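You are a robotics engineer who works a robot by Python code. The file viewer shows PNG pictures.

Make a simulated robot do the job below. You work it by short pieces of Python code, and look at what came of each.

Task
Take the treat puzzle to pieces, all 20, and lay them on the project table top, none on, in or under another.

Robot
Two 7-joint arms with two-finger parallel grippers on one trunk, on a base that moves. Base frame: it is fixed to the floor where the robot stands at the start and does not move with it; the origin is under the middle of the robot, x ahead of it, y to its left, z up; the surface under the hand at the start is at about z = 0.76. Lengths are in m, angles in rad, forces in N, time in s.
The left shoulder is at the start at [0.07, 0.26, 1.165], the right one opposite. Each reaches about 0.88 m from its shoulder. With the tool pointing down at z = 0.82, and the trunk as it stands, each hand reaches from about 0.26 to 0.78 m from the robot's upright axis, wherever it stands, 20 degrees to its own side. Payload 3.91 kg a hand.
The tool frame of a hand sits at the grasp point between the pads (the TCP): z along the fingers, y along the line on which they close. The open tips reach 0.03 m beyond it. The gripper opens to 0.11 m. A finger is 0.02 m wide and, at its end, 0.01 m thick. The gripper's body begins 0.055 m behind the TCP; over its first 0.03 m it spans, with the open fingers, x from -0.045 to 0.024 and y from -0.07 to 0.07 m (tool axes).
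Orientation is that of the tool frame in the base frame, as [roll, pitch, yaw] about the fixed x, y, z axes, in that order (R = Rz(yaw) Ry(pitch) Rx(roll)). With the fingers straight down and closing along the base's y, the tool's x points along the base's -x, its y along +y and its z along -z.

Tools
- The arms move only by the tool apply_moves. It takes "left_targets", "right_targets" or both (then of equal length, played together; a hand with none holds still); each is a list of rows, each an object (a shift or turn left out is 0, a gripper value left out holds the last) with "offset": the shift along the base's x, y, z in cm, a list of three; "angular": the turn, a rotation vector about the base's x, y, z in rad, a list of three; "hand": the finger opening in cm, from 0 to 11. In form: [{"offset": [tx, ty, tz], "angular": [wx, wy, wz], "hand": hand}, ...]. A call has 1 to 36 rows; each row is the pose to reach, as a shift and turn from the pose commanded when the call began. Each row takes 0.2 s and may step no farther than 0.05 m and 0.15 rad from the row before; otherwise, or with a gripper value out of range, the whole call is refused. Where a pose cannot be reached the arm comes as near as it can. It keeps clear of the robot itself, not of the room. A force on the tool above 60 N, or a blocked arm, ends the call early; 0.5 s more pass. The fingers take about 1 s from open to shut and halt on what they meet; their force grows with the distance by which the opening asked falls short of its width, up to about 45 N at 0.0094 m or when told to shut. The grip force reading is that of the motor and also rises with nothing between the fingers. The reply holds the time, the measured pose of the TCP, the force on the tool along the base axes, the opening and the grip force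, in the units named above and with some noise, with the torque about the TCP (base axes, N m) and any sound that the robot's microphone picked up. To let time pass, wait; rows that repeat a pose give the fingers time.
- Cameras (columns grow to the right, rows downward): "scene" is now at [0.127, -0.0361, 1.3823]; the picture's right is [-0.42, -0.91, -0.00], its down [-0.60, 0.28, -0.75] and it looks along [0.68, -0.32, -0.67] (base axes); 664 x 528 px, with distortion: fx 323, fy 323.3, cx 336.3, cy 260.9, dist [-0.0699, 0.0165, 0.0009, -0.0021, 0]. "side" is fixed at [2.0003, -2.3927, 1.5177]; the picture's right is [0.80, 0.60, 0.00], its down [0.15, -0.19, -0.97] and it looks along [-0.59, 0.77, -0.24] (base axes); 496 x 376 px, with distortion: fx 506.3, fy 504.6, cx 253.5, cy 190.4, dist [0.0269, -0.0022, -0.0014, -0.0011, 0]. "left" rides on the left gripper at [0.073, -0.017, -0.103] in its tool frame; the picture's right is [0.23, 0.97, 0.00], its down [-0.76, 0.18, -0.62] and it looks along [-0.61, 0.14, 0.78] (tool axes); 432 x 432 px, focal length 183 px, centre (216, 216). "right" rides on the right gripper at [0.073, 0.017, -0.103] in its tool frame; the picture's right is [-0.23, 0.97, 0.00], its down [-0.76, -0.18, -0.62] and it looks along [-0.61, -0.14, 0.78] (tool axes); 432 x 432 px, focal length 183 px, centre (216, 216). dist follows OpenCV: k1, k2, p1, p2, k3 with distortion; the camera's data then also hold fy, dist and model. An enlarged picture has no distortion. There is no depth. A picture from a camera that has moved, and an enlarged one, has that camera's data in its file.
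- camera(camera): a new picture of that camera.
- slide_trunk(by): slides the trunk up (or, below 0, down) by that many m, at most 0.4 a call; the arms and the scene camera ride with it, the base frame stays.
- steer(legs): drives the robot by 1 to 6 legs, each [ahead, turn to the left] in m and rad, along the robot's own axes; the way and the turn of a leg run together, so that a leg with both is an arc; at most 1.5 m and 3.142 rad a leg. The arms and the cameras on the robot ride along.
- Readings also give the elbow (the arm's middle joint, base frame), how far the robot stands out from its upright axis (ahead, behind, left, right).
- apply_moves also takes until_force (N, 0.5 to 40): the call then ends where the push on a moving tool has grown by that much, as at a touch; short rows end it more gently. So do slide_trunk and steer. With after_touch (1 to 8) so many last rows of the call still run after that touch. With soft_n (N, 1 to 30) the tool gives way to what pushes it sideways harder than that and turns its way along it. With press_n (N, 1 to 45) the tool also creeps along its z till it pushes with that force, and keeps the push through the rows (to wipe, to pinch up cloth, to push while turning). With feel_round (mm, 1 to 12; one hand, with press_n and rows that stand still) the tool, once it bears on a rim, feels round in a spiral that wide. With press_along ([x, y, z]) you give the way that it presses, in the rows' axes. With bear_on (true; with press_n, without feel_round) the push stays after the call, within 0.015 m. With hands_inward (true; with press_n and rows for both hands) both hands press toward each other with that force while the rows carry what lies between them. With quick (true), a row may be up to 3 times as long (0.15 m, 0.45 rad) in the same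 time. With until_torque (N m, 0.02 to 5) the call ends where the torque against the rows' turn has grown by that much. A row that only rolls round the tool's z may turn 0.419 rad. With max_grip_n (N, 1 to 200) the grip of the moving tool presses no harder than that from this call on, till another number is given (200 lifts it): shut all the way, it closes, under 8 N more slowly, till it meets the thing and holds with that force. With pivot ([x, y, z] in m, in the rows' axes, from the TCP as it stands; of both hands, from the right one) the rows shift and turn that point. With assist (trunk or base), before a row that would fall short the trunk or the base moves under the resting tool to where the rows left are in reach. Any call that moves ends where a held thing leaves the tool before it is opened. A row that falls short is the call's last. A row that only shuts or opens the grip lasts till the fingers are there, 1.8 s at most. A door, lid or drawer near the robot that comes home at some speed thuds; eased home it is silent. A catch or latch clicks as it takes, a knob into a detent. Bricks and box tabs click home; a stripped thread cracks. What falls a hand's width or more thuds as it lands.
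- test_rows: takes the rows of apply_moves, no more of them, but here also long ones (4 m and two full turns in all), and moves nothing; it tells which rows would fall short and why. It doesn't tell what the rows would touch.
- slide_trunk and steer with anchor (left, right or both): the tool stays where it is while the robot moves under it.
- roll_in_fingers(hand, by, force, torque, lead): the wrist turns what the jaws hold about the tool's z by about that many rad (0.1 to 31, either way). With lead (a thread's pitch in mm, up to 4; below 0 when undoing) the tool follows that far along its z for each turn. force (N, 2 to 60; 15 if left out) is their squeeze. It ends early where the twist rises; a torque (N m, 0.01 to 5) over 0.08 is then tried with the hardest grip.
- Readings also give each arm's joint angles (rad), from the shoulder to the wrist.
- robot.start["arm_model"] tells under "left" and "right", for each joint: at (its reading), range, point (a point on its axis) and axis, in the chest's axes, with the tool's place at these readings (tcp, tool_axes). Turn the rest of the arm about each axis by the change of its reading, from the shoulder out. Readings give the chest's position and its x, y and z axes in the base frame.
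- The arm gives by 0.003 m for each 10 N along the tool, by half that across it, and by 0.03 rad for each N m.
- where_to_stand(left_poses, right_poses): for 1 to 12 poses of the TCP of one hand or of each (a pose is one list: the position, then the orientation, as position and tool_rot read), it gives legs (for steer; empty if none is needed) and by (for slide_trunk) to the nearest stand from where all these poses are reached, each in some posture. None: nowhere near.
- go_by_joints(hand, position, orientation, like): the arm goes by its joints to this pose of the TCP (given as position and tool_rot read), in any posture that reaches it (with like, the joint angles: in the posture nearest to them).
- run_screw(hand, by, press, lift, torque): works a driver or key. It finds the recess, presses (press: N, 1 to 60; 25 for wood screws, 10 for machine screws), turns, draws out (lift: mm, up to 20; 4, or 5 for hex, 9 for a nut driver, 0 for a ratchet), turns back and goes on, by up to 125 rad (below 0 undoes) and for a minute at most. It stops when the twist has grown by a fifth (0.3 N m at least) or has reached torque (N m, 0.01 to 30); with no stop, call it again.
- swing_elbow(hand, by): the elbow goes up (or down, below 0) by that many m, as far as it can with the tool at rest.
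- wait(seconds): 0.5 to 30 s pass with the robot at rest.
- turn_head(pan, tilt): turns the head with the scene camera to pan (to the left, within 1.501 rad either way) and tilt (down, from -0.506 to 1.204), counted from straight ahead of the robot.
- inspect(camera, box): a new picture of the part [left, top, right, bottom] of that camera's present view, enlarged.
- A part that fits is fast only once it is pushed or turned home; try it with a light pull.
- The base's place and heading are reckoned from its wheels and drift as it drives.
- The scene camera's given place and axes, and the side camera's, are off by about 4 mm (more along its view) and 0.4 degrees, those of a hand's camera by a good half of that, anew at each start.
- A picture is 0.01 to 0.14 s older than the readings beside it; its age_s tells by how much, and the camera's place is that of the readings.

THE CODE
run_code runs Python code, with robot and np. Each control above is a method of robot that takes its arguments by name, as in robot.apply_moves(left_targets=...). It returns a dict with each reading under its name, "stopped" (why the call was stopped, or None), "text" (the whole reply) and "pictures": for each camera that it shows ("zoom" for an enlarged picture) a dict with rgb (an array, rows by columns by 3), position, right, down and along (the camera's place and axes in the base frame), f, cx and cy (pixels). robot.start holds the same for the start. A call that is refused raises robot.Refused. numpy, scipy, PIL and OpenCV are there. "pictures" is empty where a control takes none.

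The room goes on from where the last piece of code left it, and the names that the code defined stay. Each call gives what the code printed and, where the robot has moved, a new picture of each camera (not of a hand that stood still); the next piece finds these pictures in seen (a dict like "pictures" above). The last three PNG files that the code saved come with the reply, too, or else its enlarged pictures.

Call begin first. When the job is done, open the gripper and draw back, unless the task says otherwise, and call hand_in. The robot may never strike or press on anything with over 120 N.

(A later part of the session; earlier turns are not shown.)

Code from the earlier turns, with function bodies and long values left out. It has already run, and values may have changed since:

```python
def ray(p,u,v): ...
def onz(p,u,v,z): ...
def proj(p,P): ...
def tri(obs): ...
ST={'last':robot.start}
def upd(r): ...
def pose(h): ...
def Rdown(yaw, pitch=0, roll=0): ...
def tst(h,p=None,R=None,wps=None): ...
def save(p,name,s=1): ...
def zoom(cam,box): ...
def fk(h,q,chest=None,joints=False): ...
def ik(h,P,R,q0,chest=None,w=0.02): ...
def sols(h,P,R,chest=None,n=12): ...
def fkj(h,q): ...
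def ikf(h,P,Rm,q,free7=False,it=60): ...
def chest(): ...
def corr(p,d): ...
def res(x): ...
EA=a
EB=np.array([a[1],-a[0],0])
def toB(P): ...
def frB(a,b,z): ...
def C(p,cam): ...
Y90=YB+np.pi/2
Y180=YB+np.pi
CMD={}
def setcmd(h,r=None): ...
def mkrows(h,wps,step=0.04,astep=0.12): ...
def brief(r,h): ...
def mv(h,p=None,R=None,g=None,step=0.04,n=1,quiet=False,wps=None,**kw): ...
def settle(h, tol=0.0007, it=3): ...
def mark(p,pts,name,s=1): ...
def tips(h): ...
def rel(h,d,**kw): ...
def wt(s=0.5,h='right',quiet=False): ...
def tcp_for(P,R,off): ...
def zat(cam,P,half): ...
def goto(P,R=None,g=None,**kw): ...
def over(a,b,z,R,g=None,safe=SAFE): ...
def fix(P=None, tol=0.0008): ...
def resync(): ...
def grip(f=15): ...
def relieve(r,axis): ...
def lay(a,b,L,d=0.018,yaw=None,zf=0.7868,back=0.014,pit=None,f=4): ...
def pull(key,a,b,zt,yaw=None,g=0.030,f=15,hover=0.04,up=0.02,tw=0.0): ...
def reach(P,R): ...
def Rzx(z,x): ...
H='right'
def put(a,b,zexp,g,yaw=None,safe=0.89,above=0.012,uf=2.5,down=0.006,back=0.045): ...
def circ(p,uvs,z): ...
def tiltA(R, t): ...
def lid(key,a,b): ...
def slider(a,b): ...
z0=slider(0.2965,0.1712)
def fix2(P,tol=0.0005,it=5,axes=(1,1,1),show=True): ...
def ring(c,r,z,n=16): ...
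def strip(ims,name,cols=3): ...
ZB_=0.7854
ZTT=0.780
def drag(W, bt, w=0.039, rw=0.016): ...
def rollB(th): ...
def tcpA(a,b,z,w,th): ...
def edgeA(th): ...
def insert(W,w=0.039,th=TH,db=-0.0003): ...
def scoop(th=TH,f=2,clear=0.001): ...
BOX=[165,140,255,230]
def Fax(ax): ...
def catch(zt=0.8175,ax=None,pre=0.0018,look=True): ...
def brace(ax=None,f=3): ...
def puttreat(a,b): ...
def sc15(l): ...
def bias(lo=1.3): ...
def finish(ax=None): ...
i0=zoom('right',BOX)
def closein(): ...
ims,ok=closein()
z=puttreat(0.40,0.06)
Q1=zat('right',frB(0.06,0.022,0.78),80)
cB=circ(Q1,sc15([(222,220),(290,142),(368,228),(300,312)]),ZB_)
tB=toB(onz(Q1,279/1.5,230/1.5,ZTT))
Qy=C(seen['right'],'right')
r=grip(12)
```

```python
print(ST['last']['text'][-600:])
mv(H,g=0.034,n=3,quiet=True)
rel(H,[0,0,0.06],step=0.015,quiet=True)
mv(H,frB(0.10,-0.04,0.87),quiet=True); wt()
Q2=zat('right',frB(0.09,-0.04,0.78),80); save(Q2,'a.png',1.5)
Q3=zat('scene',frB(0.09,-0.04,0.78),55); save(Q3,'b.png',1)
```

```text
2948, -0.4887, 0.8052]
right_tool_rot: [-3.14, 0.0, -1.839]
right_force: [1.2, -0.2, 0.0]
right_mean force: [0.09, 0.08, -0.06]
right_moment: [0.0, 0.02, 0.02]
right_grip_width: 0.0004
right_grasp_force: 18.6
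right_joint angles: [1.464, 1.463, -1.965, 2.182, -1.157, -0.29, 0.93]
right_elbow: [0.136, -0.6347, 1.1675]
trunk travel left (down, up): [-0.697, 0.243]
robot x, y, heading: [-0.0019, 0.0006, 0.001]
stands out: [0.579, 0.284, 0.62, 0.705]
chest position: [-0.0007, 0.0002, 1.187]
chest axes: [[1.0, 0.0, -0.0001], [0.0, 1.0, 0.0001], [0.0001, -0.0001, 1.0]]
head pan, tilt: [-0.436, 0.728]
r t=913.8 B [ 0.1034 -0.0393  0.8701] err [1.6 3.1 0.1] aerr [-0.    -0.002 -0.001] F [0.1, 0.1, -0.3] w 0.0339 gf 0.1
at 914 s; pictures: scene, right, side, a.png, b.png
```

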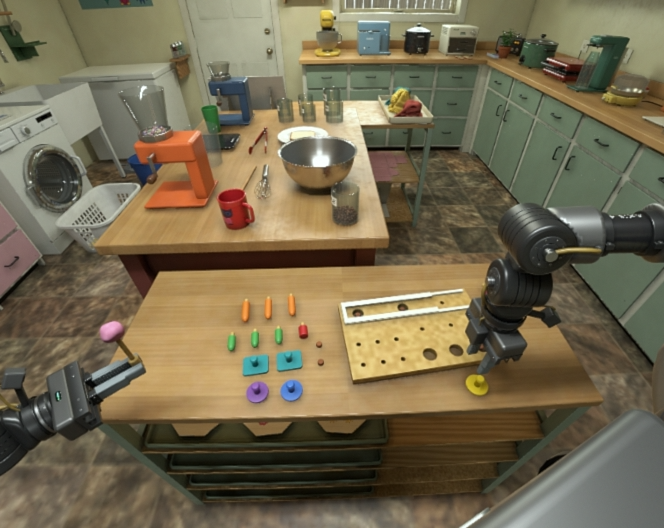

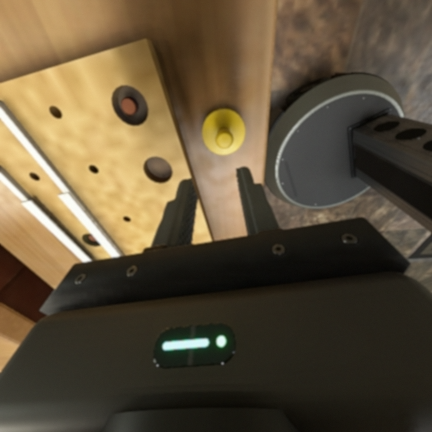

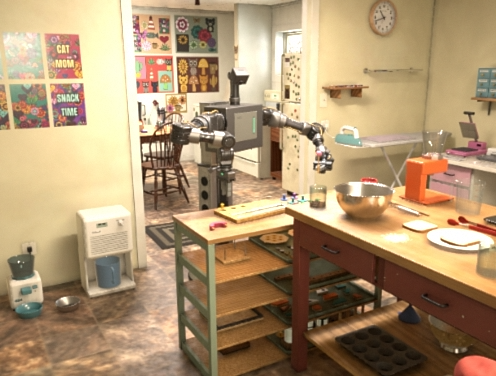

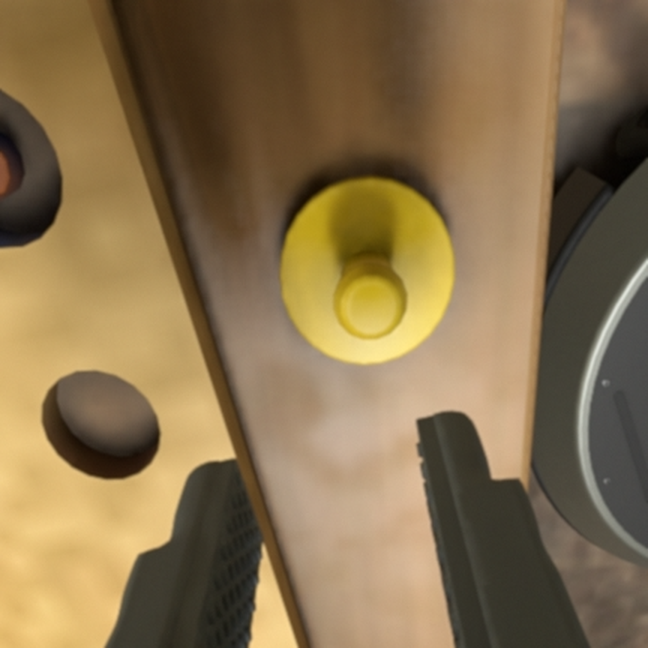

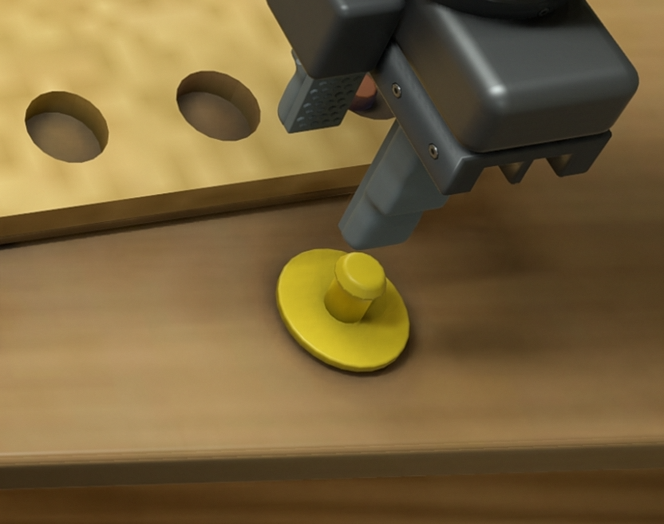

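```python
X,e=tri([(Q2,371/1.5,305/1.5),(Q3,361,273)]); YL=toB(X); print('yellow knob',YL,e)
WB=cB[0]
mv(H,frB(WB[0],WB[1]-0.02,0.85),g=0.039,quiet=True)
drag(WB,tB[1])
ims=insert(WB,w=0.039,th=0.0,db=0.0003)
strip(ims,'a.png',2)
assert edgeA(0)[2]<0.7715
mv(H,g=0.0,n=3,max_grip_n=3); mv(H,g=0.0,n=4,max_grip_n=5)
i0=zoom('right',BOX); save(i0,'b.png')
```

```text
yellow knob [ 0.085  -0.0528  0.7899] [0.0004, 0.0004]
r t=919.0 B [0.0404 0.0065 0.8201] err [ 1.3 -0.   0.9] aerr [-0.    -0.001 -0.001] F [0.4, 0.3, -0.4] w 0.0389 gf 0.1
r t=922.9 B [0.04   0.0059 0.8093] err [ 0.6 -0.2  0. ] aerr [-0.    -0.002 -0.001] F [0.2, -0.5, 0.9] w 0.0389 gf 0.1
   >> stopped in row 17 (right hand): the force on the tool changed by as much as was asked; the commanded pose now lies on the row's line, as far along as the tool got
r t=923.4 B [0.04   0.0059 0.8094] err [ 0.6 -0.2  0.1] aerr [-0.    -0.002 -0.001] F [-0.3, 0.3, 1.2] w 0.0389 gf 0.0
r t=926.6 B [ 0.0403 -0.0069  0.8106] err [0.5 0.  2. ] aerr [ 0.    -0.004 -0.001] F [1.0, -0.2, 2.9] w 0.0392 gf 0.7
r t=932.2 B [0.0386 0.0053 0.8203] err [ 1.5 -1.5  0.9] aerr [-0.001 -0.001 -0.002] F [0.5, 0.1, -0.2] w 0.0392 gf 0.1
r t=938.8 B [0.0389 0.0046 0.8004] err [ 0.9 -1.   0. ] aerr [-0.001 -0.001 -0.002] F [-0.6, 1.0, 0.5] w 0.0392 gf 0.1
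   >> stopped in row 30 (right hand): the force on the tool changed by as much as was asked; the commanded pose now lies on the row's line, as far along as the tool got
r t=939.3 B [0.0389 0.0046 0.8004] err [ 0.9 -1.   0. ] aerr [-0.001 -0.001 -0.002] F [-0.9, -0.3, 1.4] w 0.0392 gf 0.1
A edge [0.0389 0.0242 0.7704]
r t=944.9 B [0.0381 0.0061 0.7994] err [ 2.1 -2.2 -1. ] aerr [-0.003 -0.009 -0.003] F [3.3, -0.8, -0.2] w 0.0312 gf 2.6
r t=946.2 B [0.0383 0.0059 0.7993] err [ 2.  -2.  -1.1] aerr [-0.003 -0.01  -0.005] F [2.9, -1.8, 0.5] w 0.0309 gf 4.3
at 947 s; pictures: scene, right, left, side, a.png, b.png
```

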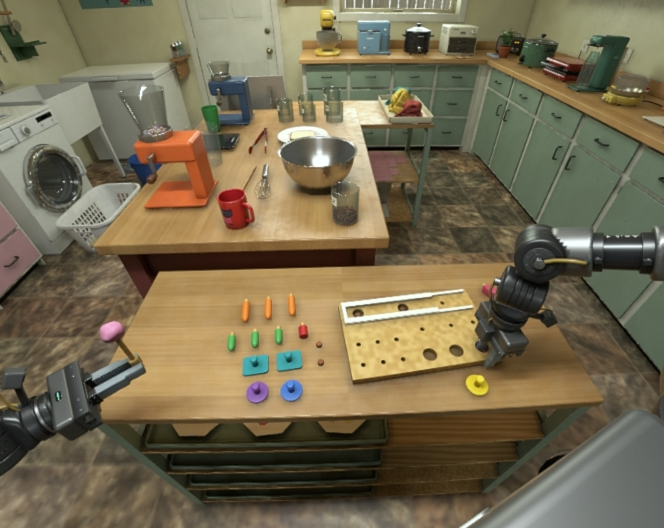

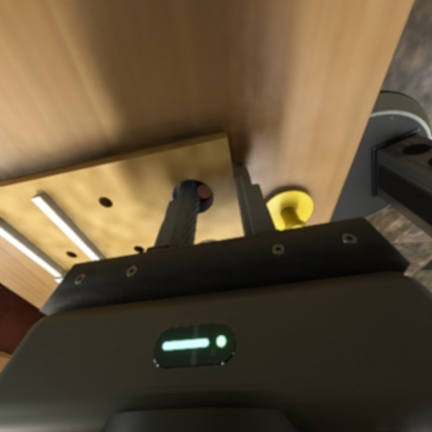

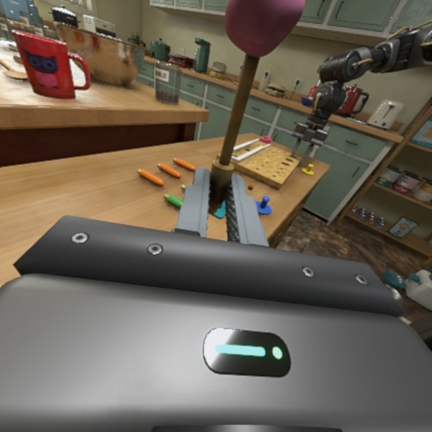

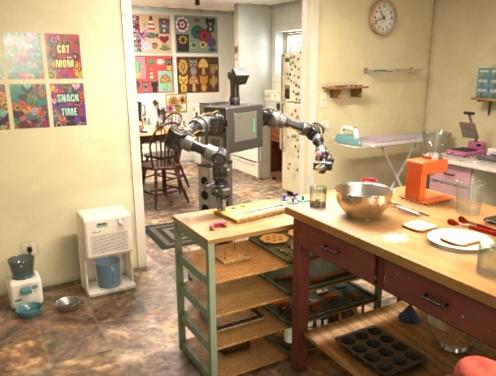

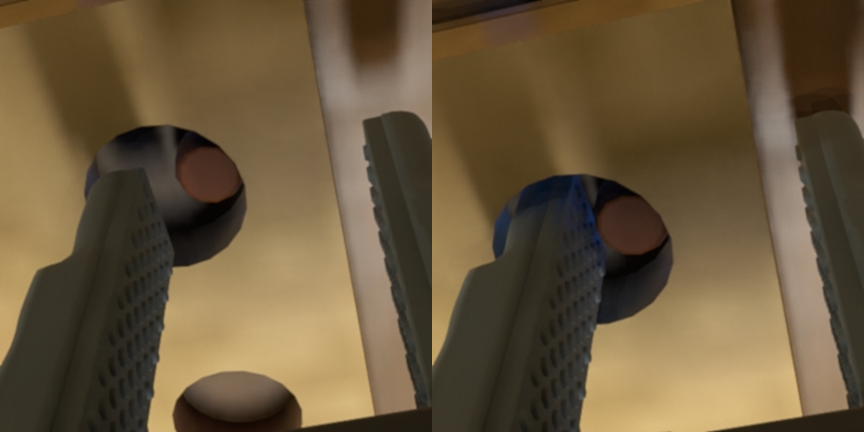

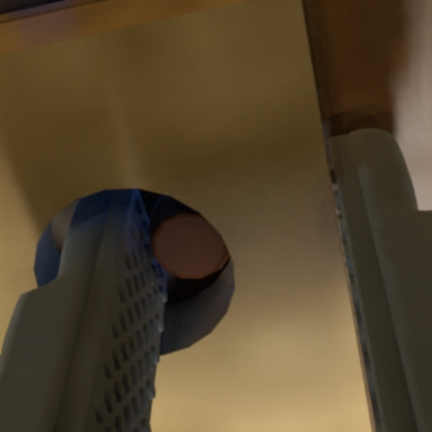

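```python
r=rel(H,[0,0,0.010],step=0.005); wt()
i1=zoom('right',BOX)
bias()
r=rel(H,[0,0,0.8175-CMD[H][0][2]],step=0.04); wt(0.5)
i2=zoom('right',BOX)
ims,ok=closein() if ST['last']['right_grip_width']>0.017 else ([],None)
print(ok); strip(([i1,i2]+ims)[-6:],'a.png',3)
```

```text
r t=950.3 B [0.0394 0.0034 0.8088] err [-0.1 -0.2 -1.6] aerr [-0.006 -0.004 -0.009] F [0.4, -0.3, -3.7] w 0.0318 gf 6.7
r t=951.2 B [0.0394 0.0034 0.8088] err [-0.1 -0.2 -1.6] aerr [-0.006 -0.004 -0.009] F [0.7, -0.7, -3.2] w 0.0318 gf 6.2
r t=953.1 B [0.0394 0.0034 0.8088] err [ 0.7 -0.4 -1.6] aerr [-0.006 -0.004 -0.009] F [1.1, -1.5, -2.7] w 0.0318 gf 5.7
r t=954.8 B [0.0393 0.0045 0.8165] err [ 1.7 -0.8 -1. ] aerr [-0.002  0.002  0.001] F [0.4, 0.3, -0.2] w 0.0213 gf 0.0
r t=955.7 B [0.0392 0.0047 0.8168] err [ 1.9 -1.  -0.7] aerr [-0.002  0.002  0.001] F [0.3, -0.6, -0.6] w 0.0036 gf 0.0
None
at 956 s; pictures: scene, right, left, side, a.png
```

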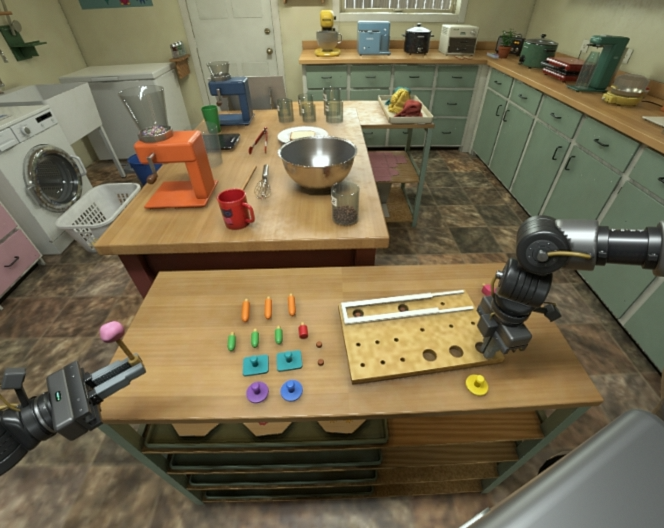

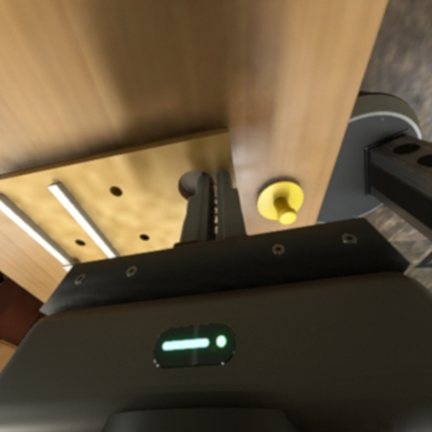

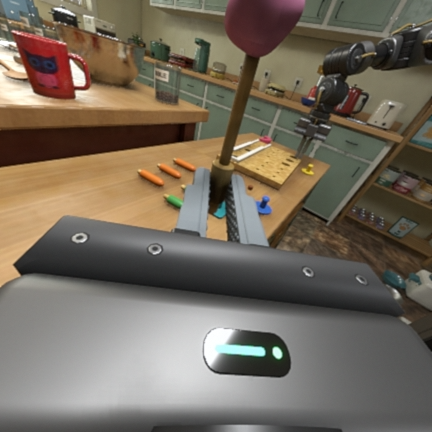

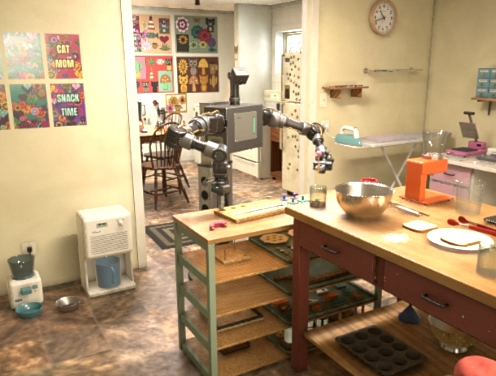

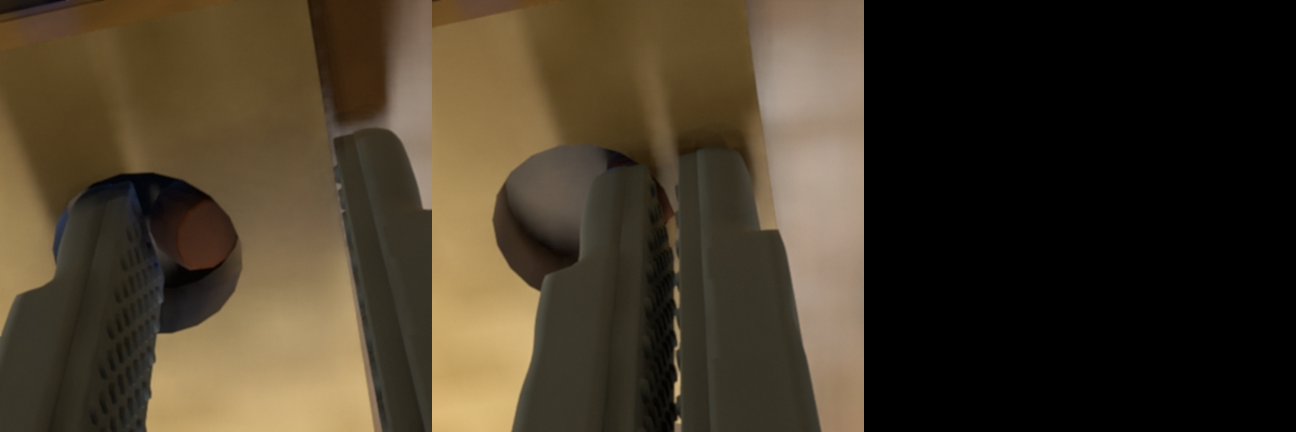

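```python
rel(H,[0,0,0.01],step=0.004,quiet=True)
mv(H,frB(0.09,0.022,0.86),g=0.039,quiet=True); wt()
Q1=zat('right',frB(0.04,0.018,0.78),50); save(Q1,'b.png',1.5)
```

```text
r t=958.5 B [0.0881 0.0243 0.86  ] err [ 1.7 -2.5  0. ] aerr [-0.002  0.002  0.001] F [0.1, 0.2, -1.2] w 0.039 gf 0.0
at 959 s; pictures: scene, right, side, b.png
```

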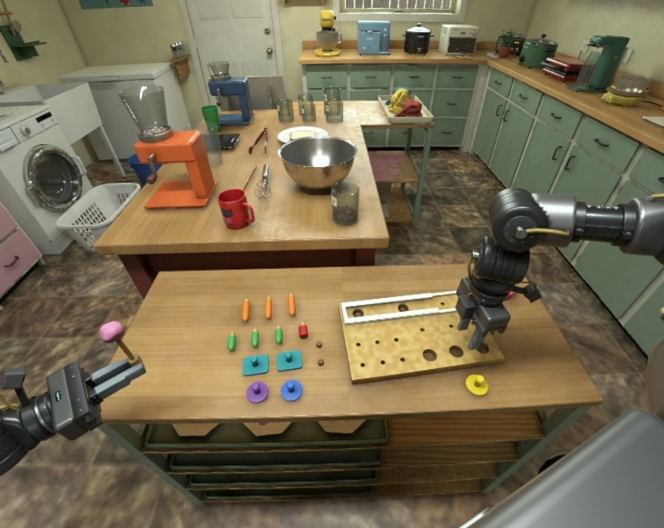

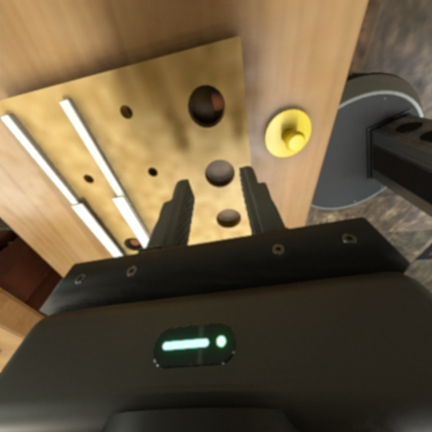

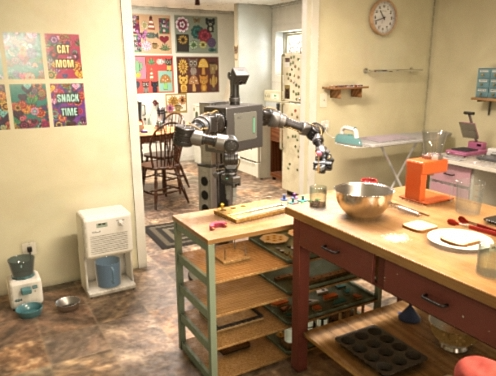

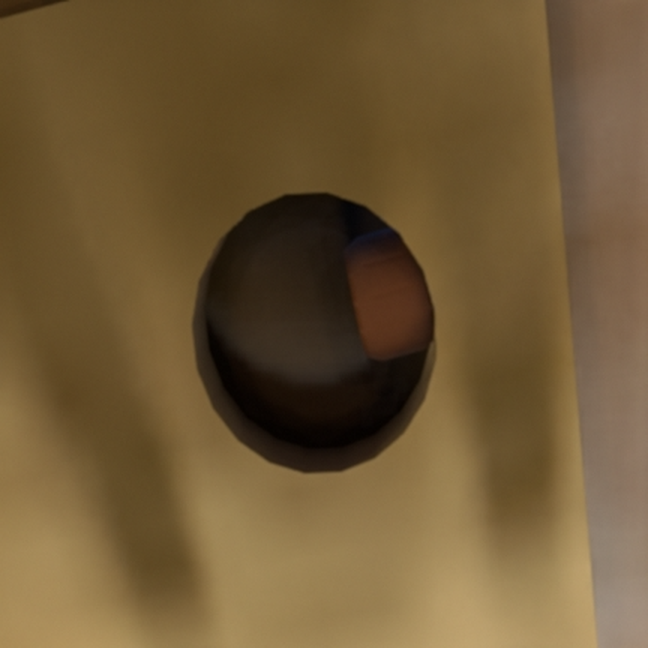

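```python
cB=circ(Q1,sc15([(192,325),(308,192),(437,335),(322,474)]),ZB_); print(cB,toB(onz(Q1,390/1.5,295/1.5,0.7765)))
print([toB(onz(Q1,u/1.5,v/1.5,ZB_)) for u,v in [(546,5),(596,640)]])
WB=cB[0]
mv(H,frB(WB[0],WB[1]-0.0195,0.83),quiet=True)
ims=insert(WB,w=0.039,th=0.0,db=-0.0022)
assert edgeA(0)[2]<0.7715
mv(H,g=0.0,n=3,max_grip_n=3); mv(H,g=0.0,n=4,max_grip_n=5)
i0=zoom('right',BOX)
bias()
r=rel(H,[0,0,0.010],step=0.005); wt()
i1=zoom('right',BOX); strip([ims[1],i0,i1],'a.png',3)
```

```text
(array([0.0412, 0.0195]), np.float64(0.03182502637833174)) [0.0393 0.0089 0.7765]
[array([ 0.015 , -0.0143,  0.7854]), array([ 0.0886, -0.0119,  0.7854])]
r t=964.2 B [ 0.0424 -0.0016  0.8195] err [0.9 0.3 0.1] aerr [-0.002  0.002  0.001] F [0.7, 0.9, 0.4] w 0.039 gf 0.0
r t=970.7 B [ 0.0423 -0.0008  0.8002] err [ 1.7 -0.   0. ] aerr [-0.002  0.002  0.001] F [-0.7, 1.1, 0.3] w 0.039 gf 0.1
   >> stopped in row 30 (right hand): the force on the tool changed by as much as was asked; the commanded pose now lies on the row's line, as far along as the tool got
r t=971.2 B [ 0.0423 -0.0008  0.8002] err [ 1.7 -0.   0. ] aerr [-0.002  0.002  0.001] F [0.4, 0.0, 0.1] w 0.039 gf 0.0
A edge [0.0423 0.0187 0.7702]
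r t=976.8 B [0.0421 0.0006 0.8   ] err [ 3.  -0.6 -0.2] aerr [-0.007 -0.009 -0.006] F [4.6, -2.2, 0.0] w 0.0268 gf 5.4
r t=978.1 B [0.0421 0.0006 0.8   ] err [ 3.  -0.6 -0.2] aerr [-0.007 -0.009 -0.006] F [4.3, -2.7, -0.4] w 0.0268 gf 5.2
r t=979.9 B [ 0.042  -0.0017  0.8078] err [ 0.7 -0.1 -2.4] aerr [-0.002 -0.004 -0.005] F [-0.3, 0.5, -4.3] w 0.0269 gf 5.8
r t=980.8 B [ 0.0418 -0.0016  0.808 ] err [ 0.8 -0.3 -2.2] aerr [-0.    -0.005 -0.005] F [-0.3, 1.1, -5.2] w 0.0269 gf 6.2
at 982 s; pictures: scene, right, left, side, a.png
```

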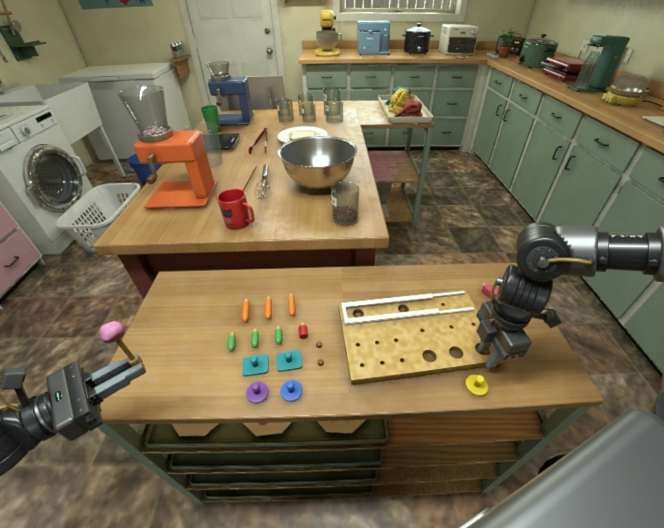

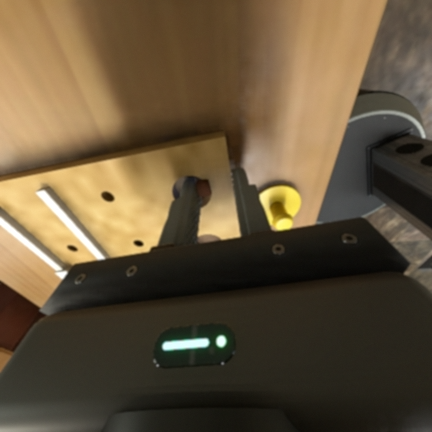

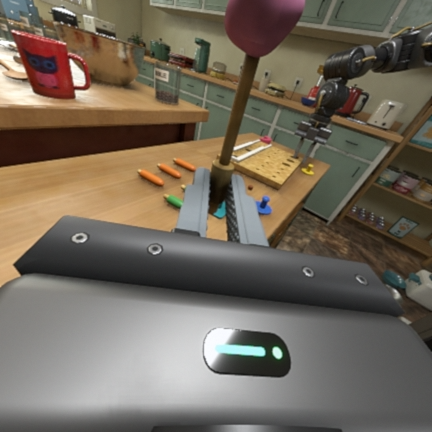

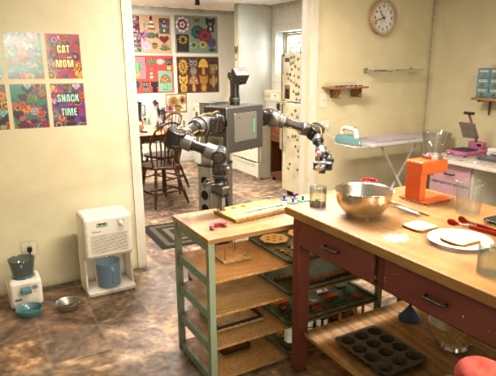

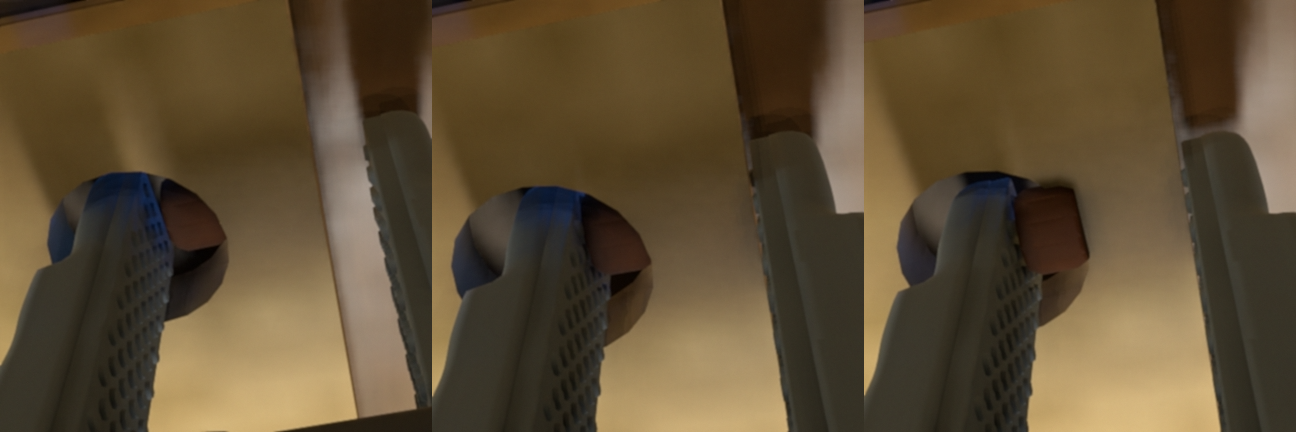

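```python
bias(1.8)
i1=zoom('right',BOX)
r=rel(H,[0,0,0.8178-CMD[H][0][2]],step=0.04); wt(0.5)
i2=zoom('right',BOX)
ims,ok=closein() if ST['last']['right_grip_width']>0.017 else ([],None)
print(ok); strip(([i1,i2]+ims)[-6:],'a.png',3)
```

```text
r t=984.6 B [ 0.0418 -0.0016  0.8083] err [ 1.6 -0.5 -1.9] aerr [-0.002 -0.005 -0.005] F [-0.5, 0.2, -3.8] w 0.0269 gf 5.9
r t=986.1 B [ 0.0425 -0.003   0.8088] err [ 1.1  0.3 -1.4] aerr [-0.005 -0.007 -0.006] F [2.2, 0.1, -2.9] w 0.0269 gf 5.8
r t=988.4 B [ 0.0416 -0.0037  0.8159] err [ 0.2 -0.3 -1.9] aerr [ 0.002  0.001 -0.002] F [-0.4, -0.4, -0.9] w 0.0161 gf 0.0
r t=989.0 B [ 0.0423 -0.0043  0.8173] err [-0.2  0.5 -0.5] aerr [ 0.003  0.002 -0.003] F [0.0, 0.2, 0.3] w 0.0128 gf 18.5
None
at 989 s; pictures: scene, right, left, side, a.png
```

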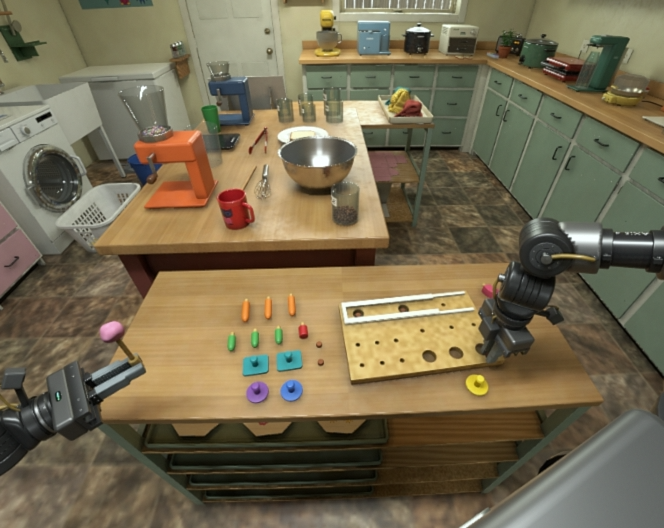

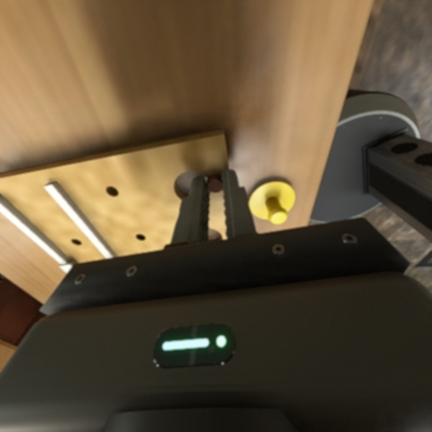

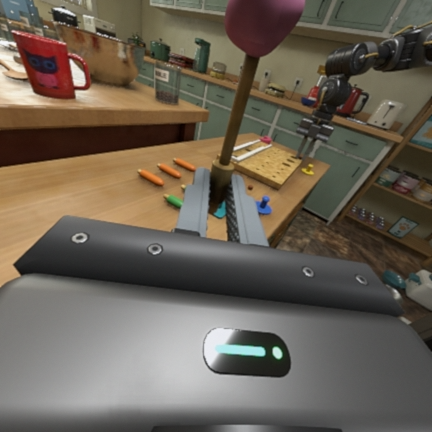

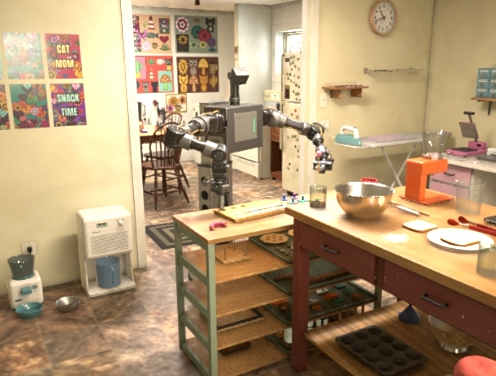

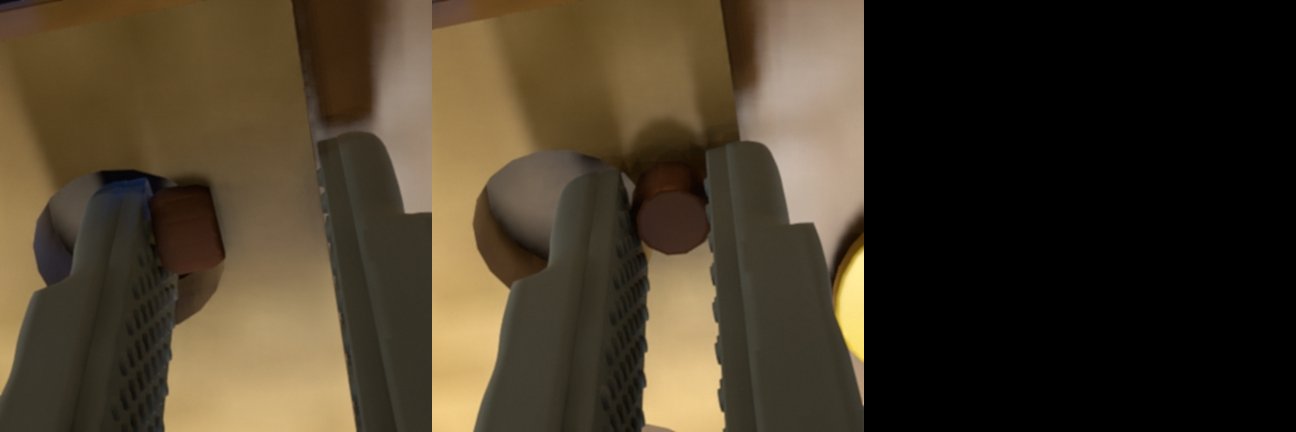

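```python
mv(H,g=0.0,n=3,max_grip_n=6)
z=puttreat(0.40,0.015); save(z,'a.png')
mv(H,frB(0.345,0.165,0.87),g=0.06,quiet=True); wt()
U1=zat('right',frB(0.295,0.165,0.78),50); save(U1,'b.png',1.5)
mv(H,frB(0.235,0.165,0.87),quiet=True); wt()
U2=zat('right',frB(0.18,0.165,0.78),50); save(U2,'c.png',1.5)
```

```text
r t=989.8 B [ 0.0424 -0.0041  0.8173] err [ 0.   0.5 -0.5] aerr [ 0.003  0.002 -0.002] F [-0.1, 0.7, 0.5] w 0.0138 gf 6.4
r t=995.8 B [0.399  0.0162 0.8064] err [ 0.9 -1.3  1.4] aerr [ 0.003  0.002 -0.002] F [0.3, -0.3, -0.1] w 0.0138 gf 5.4
r t=1000.6 B [0.4007 0.0162 0.7927] err [1.4 0.4 0. ] aerr [ 0.003  0.002 -0.002] F [0.0, 0.0, -0.1] w 0.0138 gf 5.8
   >> stopped in row 21 (right hand): the force on the tool changed by as much as was asked; the commanded pose now lies on the row's line, as far along as the tool got
r t=1001.1 B [0.4007 0.0162 0.7927] err [1.4 0.4 0. ] aerr [ 0.003  0.002 -0.002] F [-0.3, 0.7, 1.1] w 0.0138 gf 6.4
r t=1007.3 B [0.3441 0.1636 0.8693] err [-1.6 -0.5 -0.7] aerr [-0.     0.004 -0.005] F [0.1, 0.0, -0.6] w 0.0605 gf 0.1
r t=1008.9 B [0.2351 0.1641 0.8692] err [-0.9  0.3 -0.8] aerr [ 0.002  0.002 -0.005] F [0.4, 0.3, -0.2] w 0.0605 gf 0.1
at 1009 s; pictures: scene, right, side, a.png, b.png, c.png
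```

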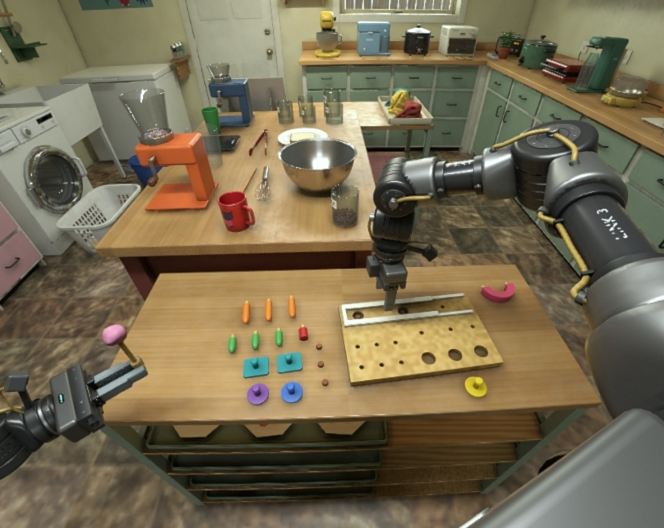

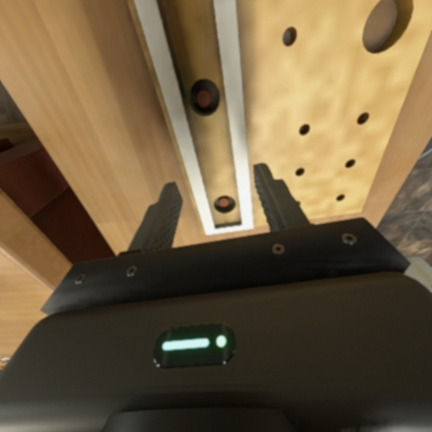

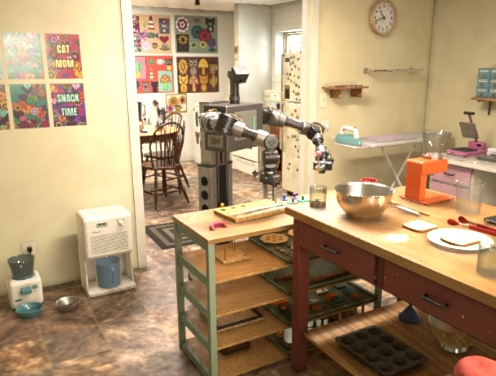

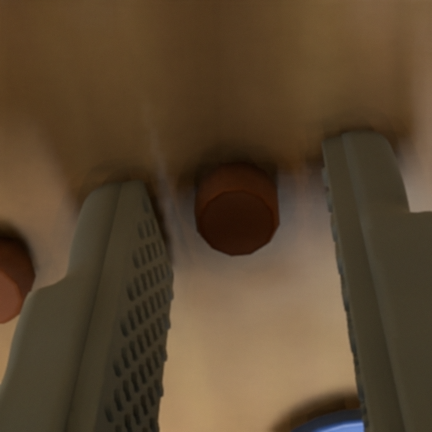

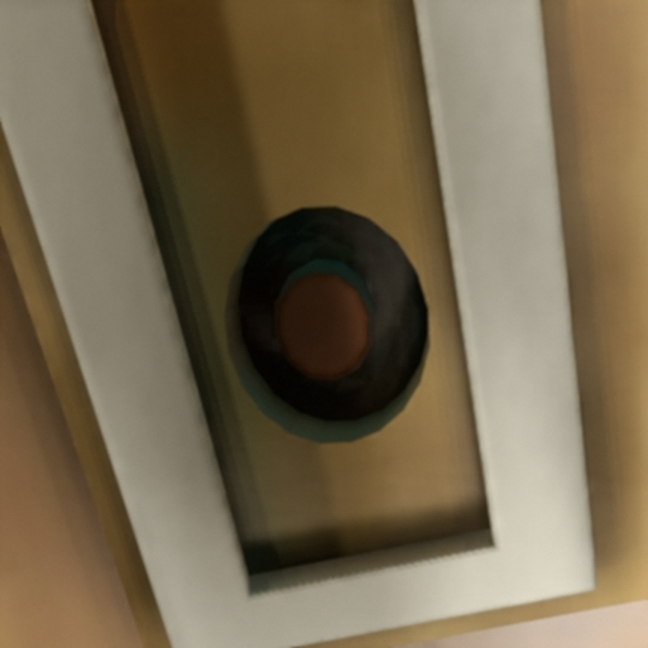

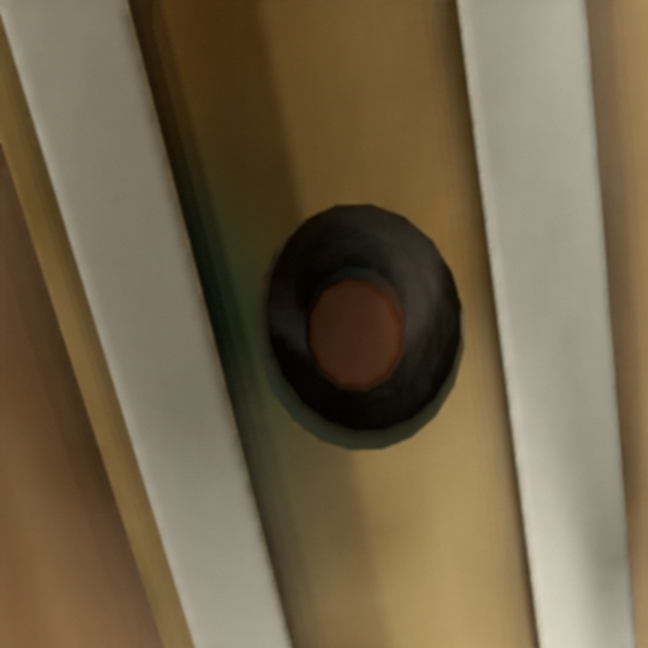

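```python
c2=circ(U1,sc15([(225,315),(325,206),(429,325),(333,443)]),ZB_); c1=circ(U2,sc15([(256,320),(358,203),(464,325),(364,450)]),ZB_)
t2=toB(onz(U1,322/1.5,326/1.5,ZTT)); t1=toB(onz(U2,356/1.5,334/1.5,ZTT)); print(c2,t2,c1,t1)
e1=[onz(U1,u/1.5,v/1.5,0.7955) for u,v in [(414,5),(495,546)]]; e2=[onz(U2,u/1.5,v/1.5,0.7955) for u,v in [(457,5),(538,640)]]
d=e1[1]-e2[0]; print([toB(x) for x in e1+e2],np.degrees(np.arctan2(d@EB,d@EA)))
print('left edge',[toB(onz(U1,u/1.5,v/1.5,ZB_)) for u,v in [(400,640),(640,601)]],'rail',toB(onz(U1,595/1.5,590/1.5,0.7955)))
dyaw=-np.arctan2(d@EB,d@EA)
DA=d*[1,1,0]/np.linalg.norm(d[:2]); DB=np.array([DA[1],-DA[0],0])
YT=np.arctan2(DA[1],DA[0])+np.pi/2; print(YT,Y180)
W2c=frB(*c2[0],0); W1c=frB(*c1[0],0)
def trk(W,da,db,z): return W+DA*da+DB*db+[0,0,z]
w=0.05
da_t=(frB(t2[0],t2[1],0)-W2c)@DA; db_t=(frB(t2[0],t2[1],0)-W2c)@DB; print(da_t,db_t)
mv(H,frB(0.30,0.165,0.87),Rdown(YT),g=w,quiet=True)
P=trk(W2c,da_t+0.002+w/2,0,0.832); mv(H,P,step=0.012,quiet=True); fix2(P,it=3,tol=0.0007)
def ringw(W,r,z,n=16): return [W+DA*r*np.cos(t)+DB*r*np.sin(t)+[0,0,z] for t in np.linspace(0,2*np.pi,n,endpoint=False)]
W=zat('right',W2c+[0,0,0.785],45); mark(W,ringw(W2c,0.014,ZB_)+tips(H),'a.png',1.5)
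```

```text
(array([0.2955, 0.1646]), np.float64(0.027754710149460102)) [0.2954 0.1657 0.78  ] (array([0.1818, 0.1597]), np.float64(0.027801332894817607)) [0.1822 0.1607 0.78  ]
[array([0.2662, 0.1454, 0.7955]), array([0.3253, 0.1478, 0.7955]), array([0.1536, 0.1406, 0.7955]), array([0.2235, 0.1438, 0.7955])] 2.378995606515092
left edge [array([0.3388, 0.1652, 0.7854]), array([0.3414, 0.1274, 0.7854])] rail [0.3347 0.1347 0.7955]
2.8329405363643763 2.874461842588544
-8.046884649119854e-05 0.0010932707777637789
r t=1017.0 B [0.3225 0.1661 0.8323] err [ 2.2 -0.6 -0.4] aerr [-0.003 -0.002 -0.002] F [0.1, -0.1, 0.0] w 0.0502 gf 0.0
at 1017 s; pictures: scene, right, side, a.png
```

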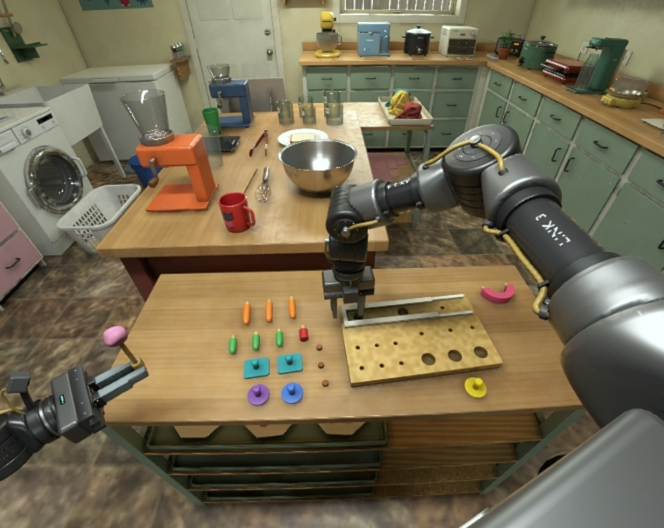

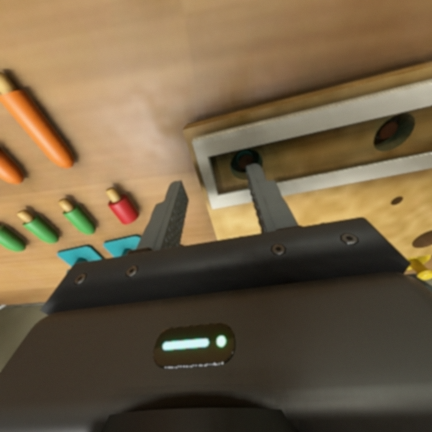

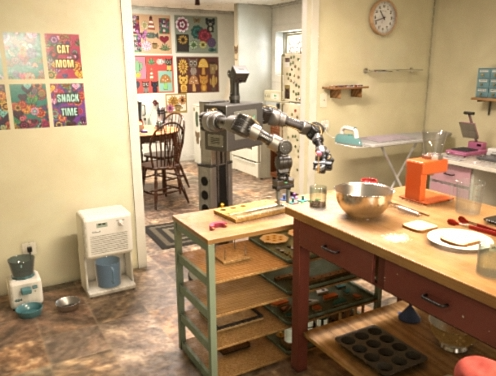

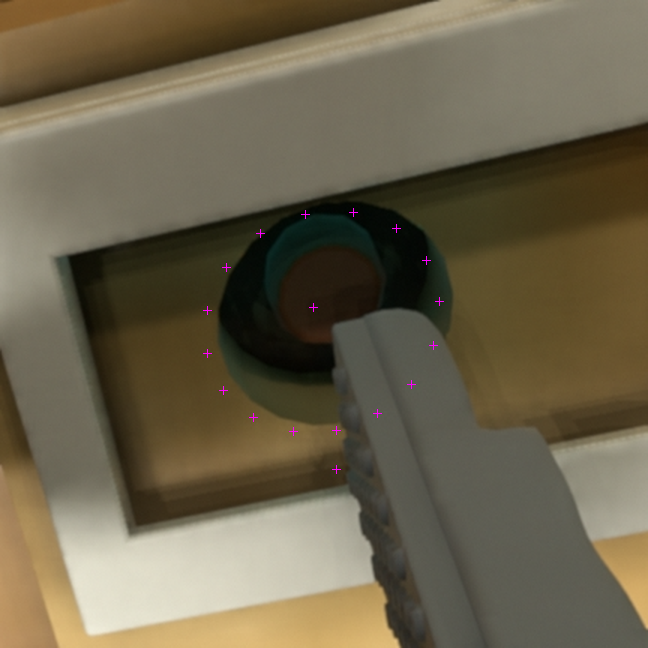

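```python
def trkpos(W):
    p=pose(H)[0]; w=ST['last']['right_grip_width']; d=p-W
    return np.array([d@DA-w/2,d@DB,p[2]-0.03])
rel(H,[0,0,-0.012],step=0.004,quiet=True); wt(); print(trkpos(W2c))
r=rel(H,[0,0,-0.014],step=0.0007,until_force=2.0,quiet=True); wt(); print(trkpos(W2c))
BOX2=[195,125,285,215]
i0=zoom('right',BOX2)
assert pose(H)[0][2]<0.813
rel(H,[0,0,-0.0007],n=2,quiet=True)
r=rel(H,DA*0.0075,step=0.001); print(trkpos(W2c))
i1=zoom('right',BOX2)
r=rel(H,[0,0,0.003],step=0.001,quiet=True); wt()
i2=zoom('right',BOX2); strip([i0,i1,i2],'a.png')
```

```text
r t=1018.5 B [0.3245 0.1652 0.8188] err [ 1.9  1.5 -1.9] aerr [-0.003 -0.    -0.   ] F [0.3, -0.2, 0.1] w 0.0502 gf 0.1
[ 0.0039 -0.0006  0.7888]
r t=1022.6 B [0.3222 0.1655 0.8097] err [ 1.6 -0.8  0. ] aerr [-0.003 -0.    -0.002] F [-0.1, 0.9, 0.4] w 0.0502 gf 0.0
   >> stopped in row 18 (right hand): the force on the tool changed by as much as was asked; the commanded pose now lies on the row's line, as far along as the tool got
r t=1023.1 B [0.3222 0.1655 0.8097] err [ 1.6 -0.8  0. ] aerr [-0.003 -0.    -0.002] F [0.8, -0.5, 0.8] w 0.0502 gf 0.0
[ 0.0016 -0.0002  0.7797]
r t=1025.5 B [0.3307 0.1659 0.8094] err [2.  0.1 0.4] aerr [-0.003 -0.    -0.002] F [-0.3, -0.3, 0.3] w 0.0502 gf 0.2
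[ 0.0101 -0.0002  0.7794]
r t=1026.9 B [0.3296 0.1642 0.8117] err [ 0.1 -0.5 -0.3] aerr [-0.002 -0.002 -0.002] F [-0.7, -0.6, 0.0] w 0.0502 gf 0.0
at 1027 s; pictures: scene, right, side, a.png
```

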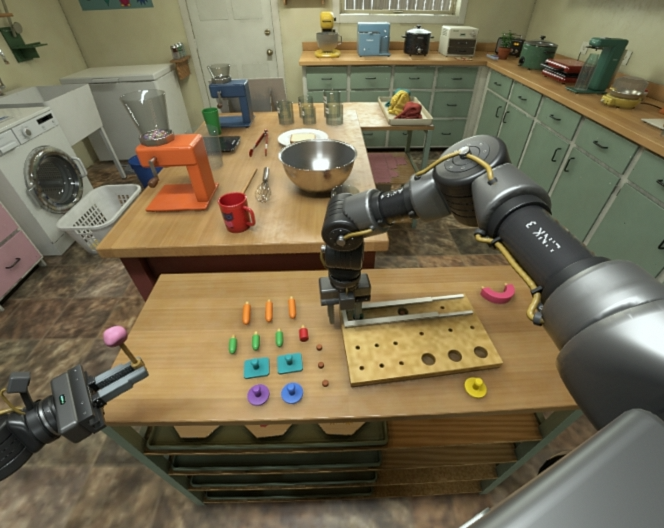

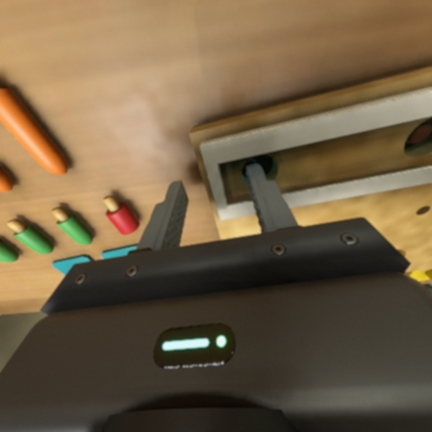

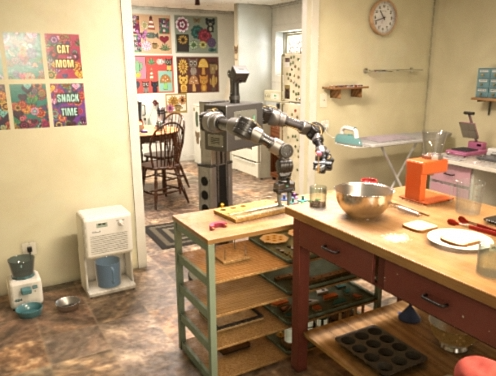

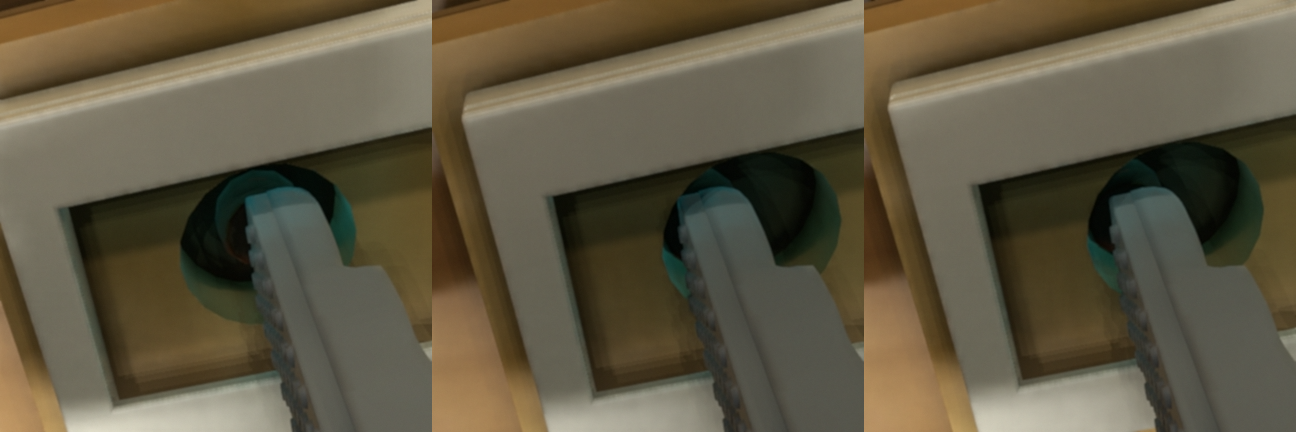

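```python
r=rel(H,-DA*0.006,step=0.001,quiet=True)
r=rel(H,-DA*0.008,step=0.0005,until_force=1.8); wt(); print(trkpos(W2c))
i0=zoom('right',BOX2); save(i0,'a.png',1.5)
```

```text
r t=1032.5 B [0.3152 0.1644 0.8135] err [ 0.7 -1.   1.5] aerr [-0.003 -0.002 -0.002] F [0.3, 0.0, 0.7] w 0.0502 gf 0.0
   >> stopped in row 16 (right hand): the force on the tool changed by as much as was asked; the commanded pose now lies on the row's line, as far along as the tool got
r t=1033.0 B [0.3153 0.1643 0.8134] err [ 0.6 -0.9  1.4] aerr [-0.003 -0.    -0.002] F [0.2, 0.3, -0.8] w 0.0502 gf 0.1
[-0.0053 -0.0011  0.7834]
at 1033 s; pictures: scene, right, side, a.png
```

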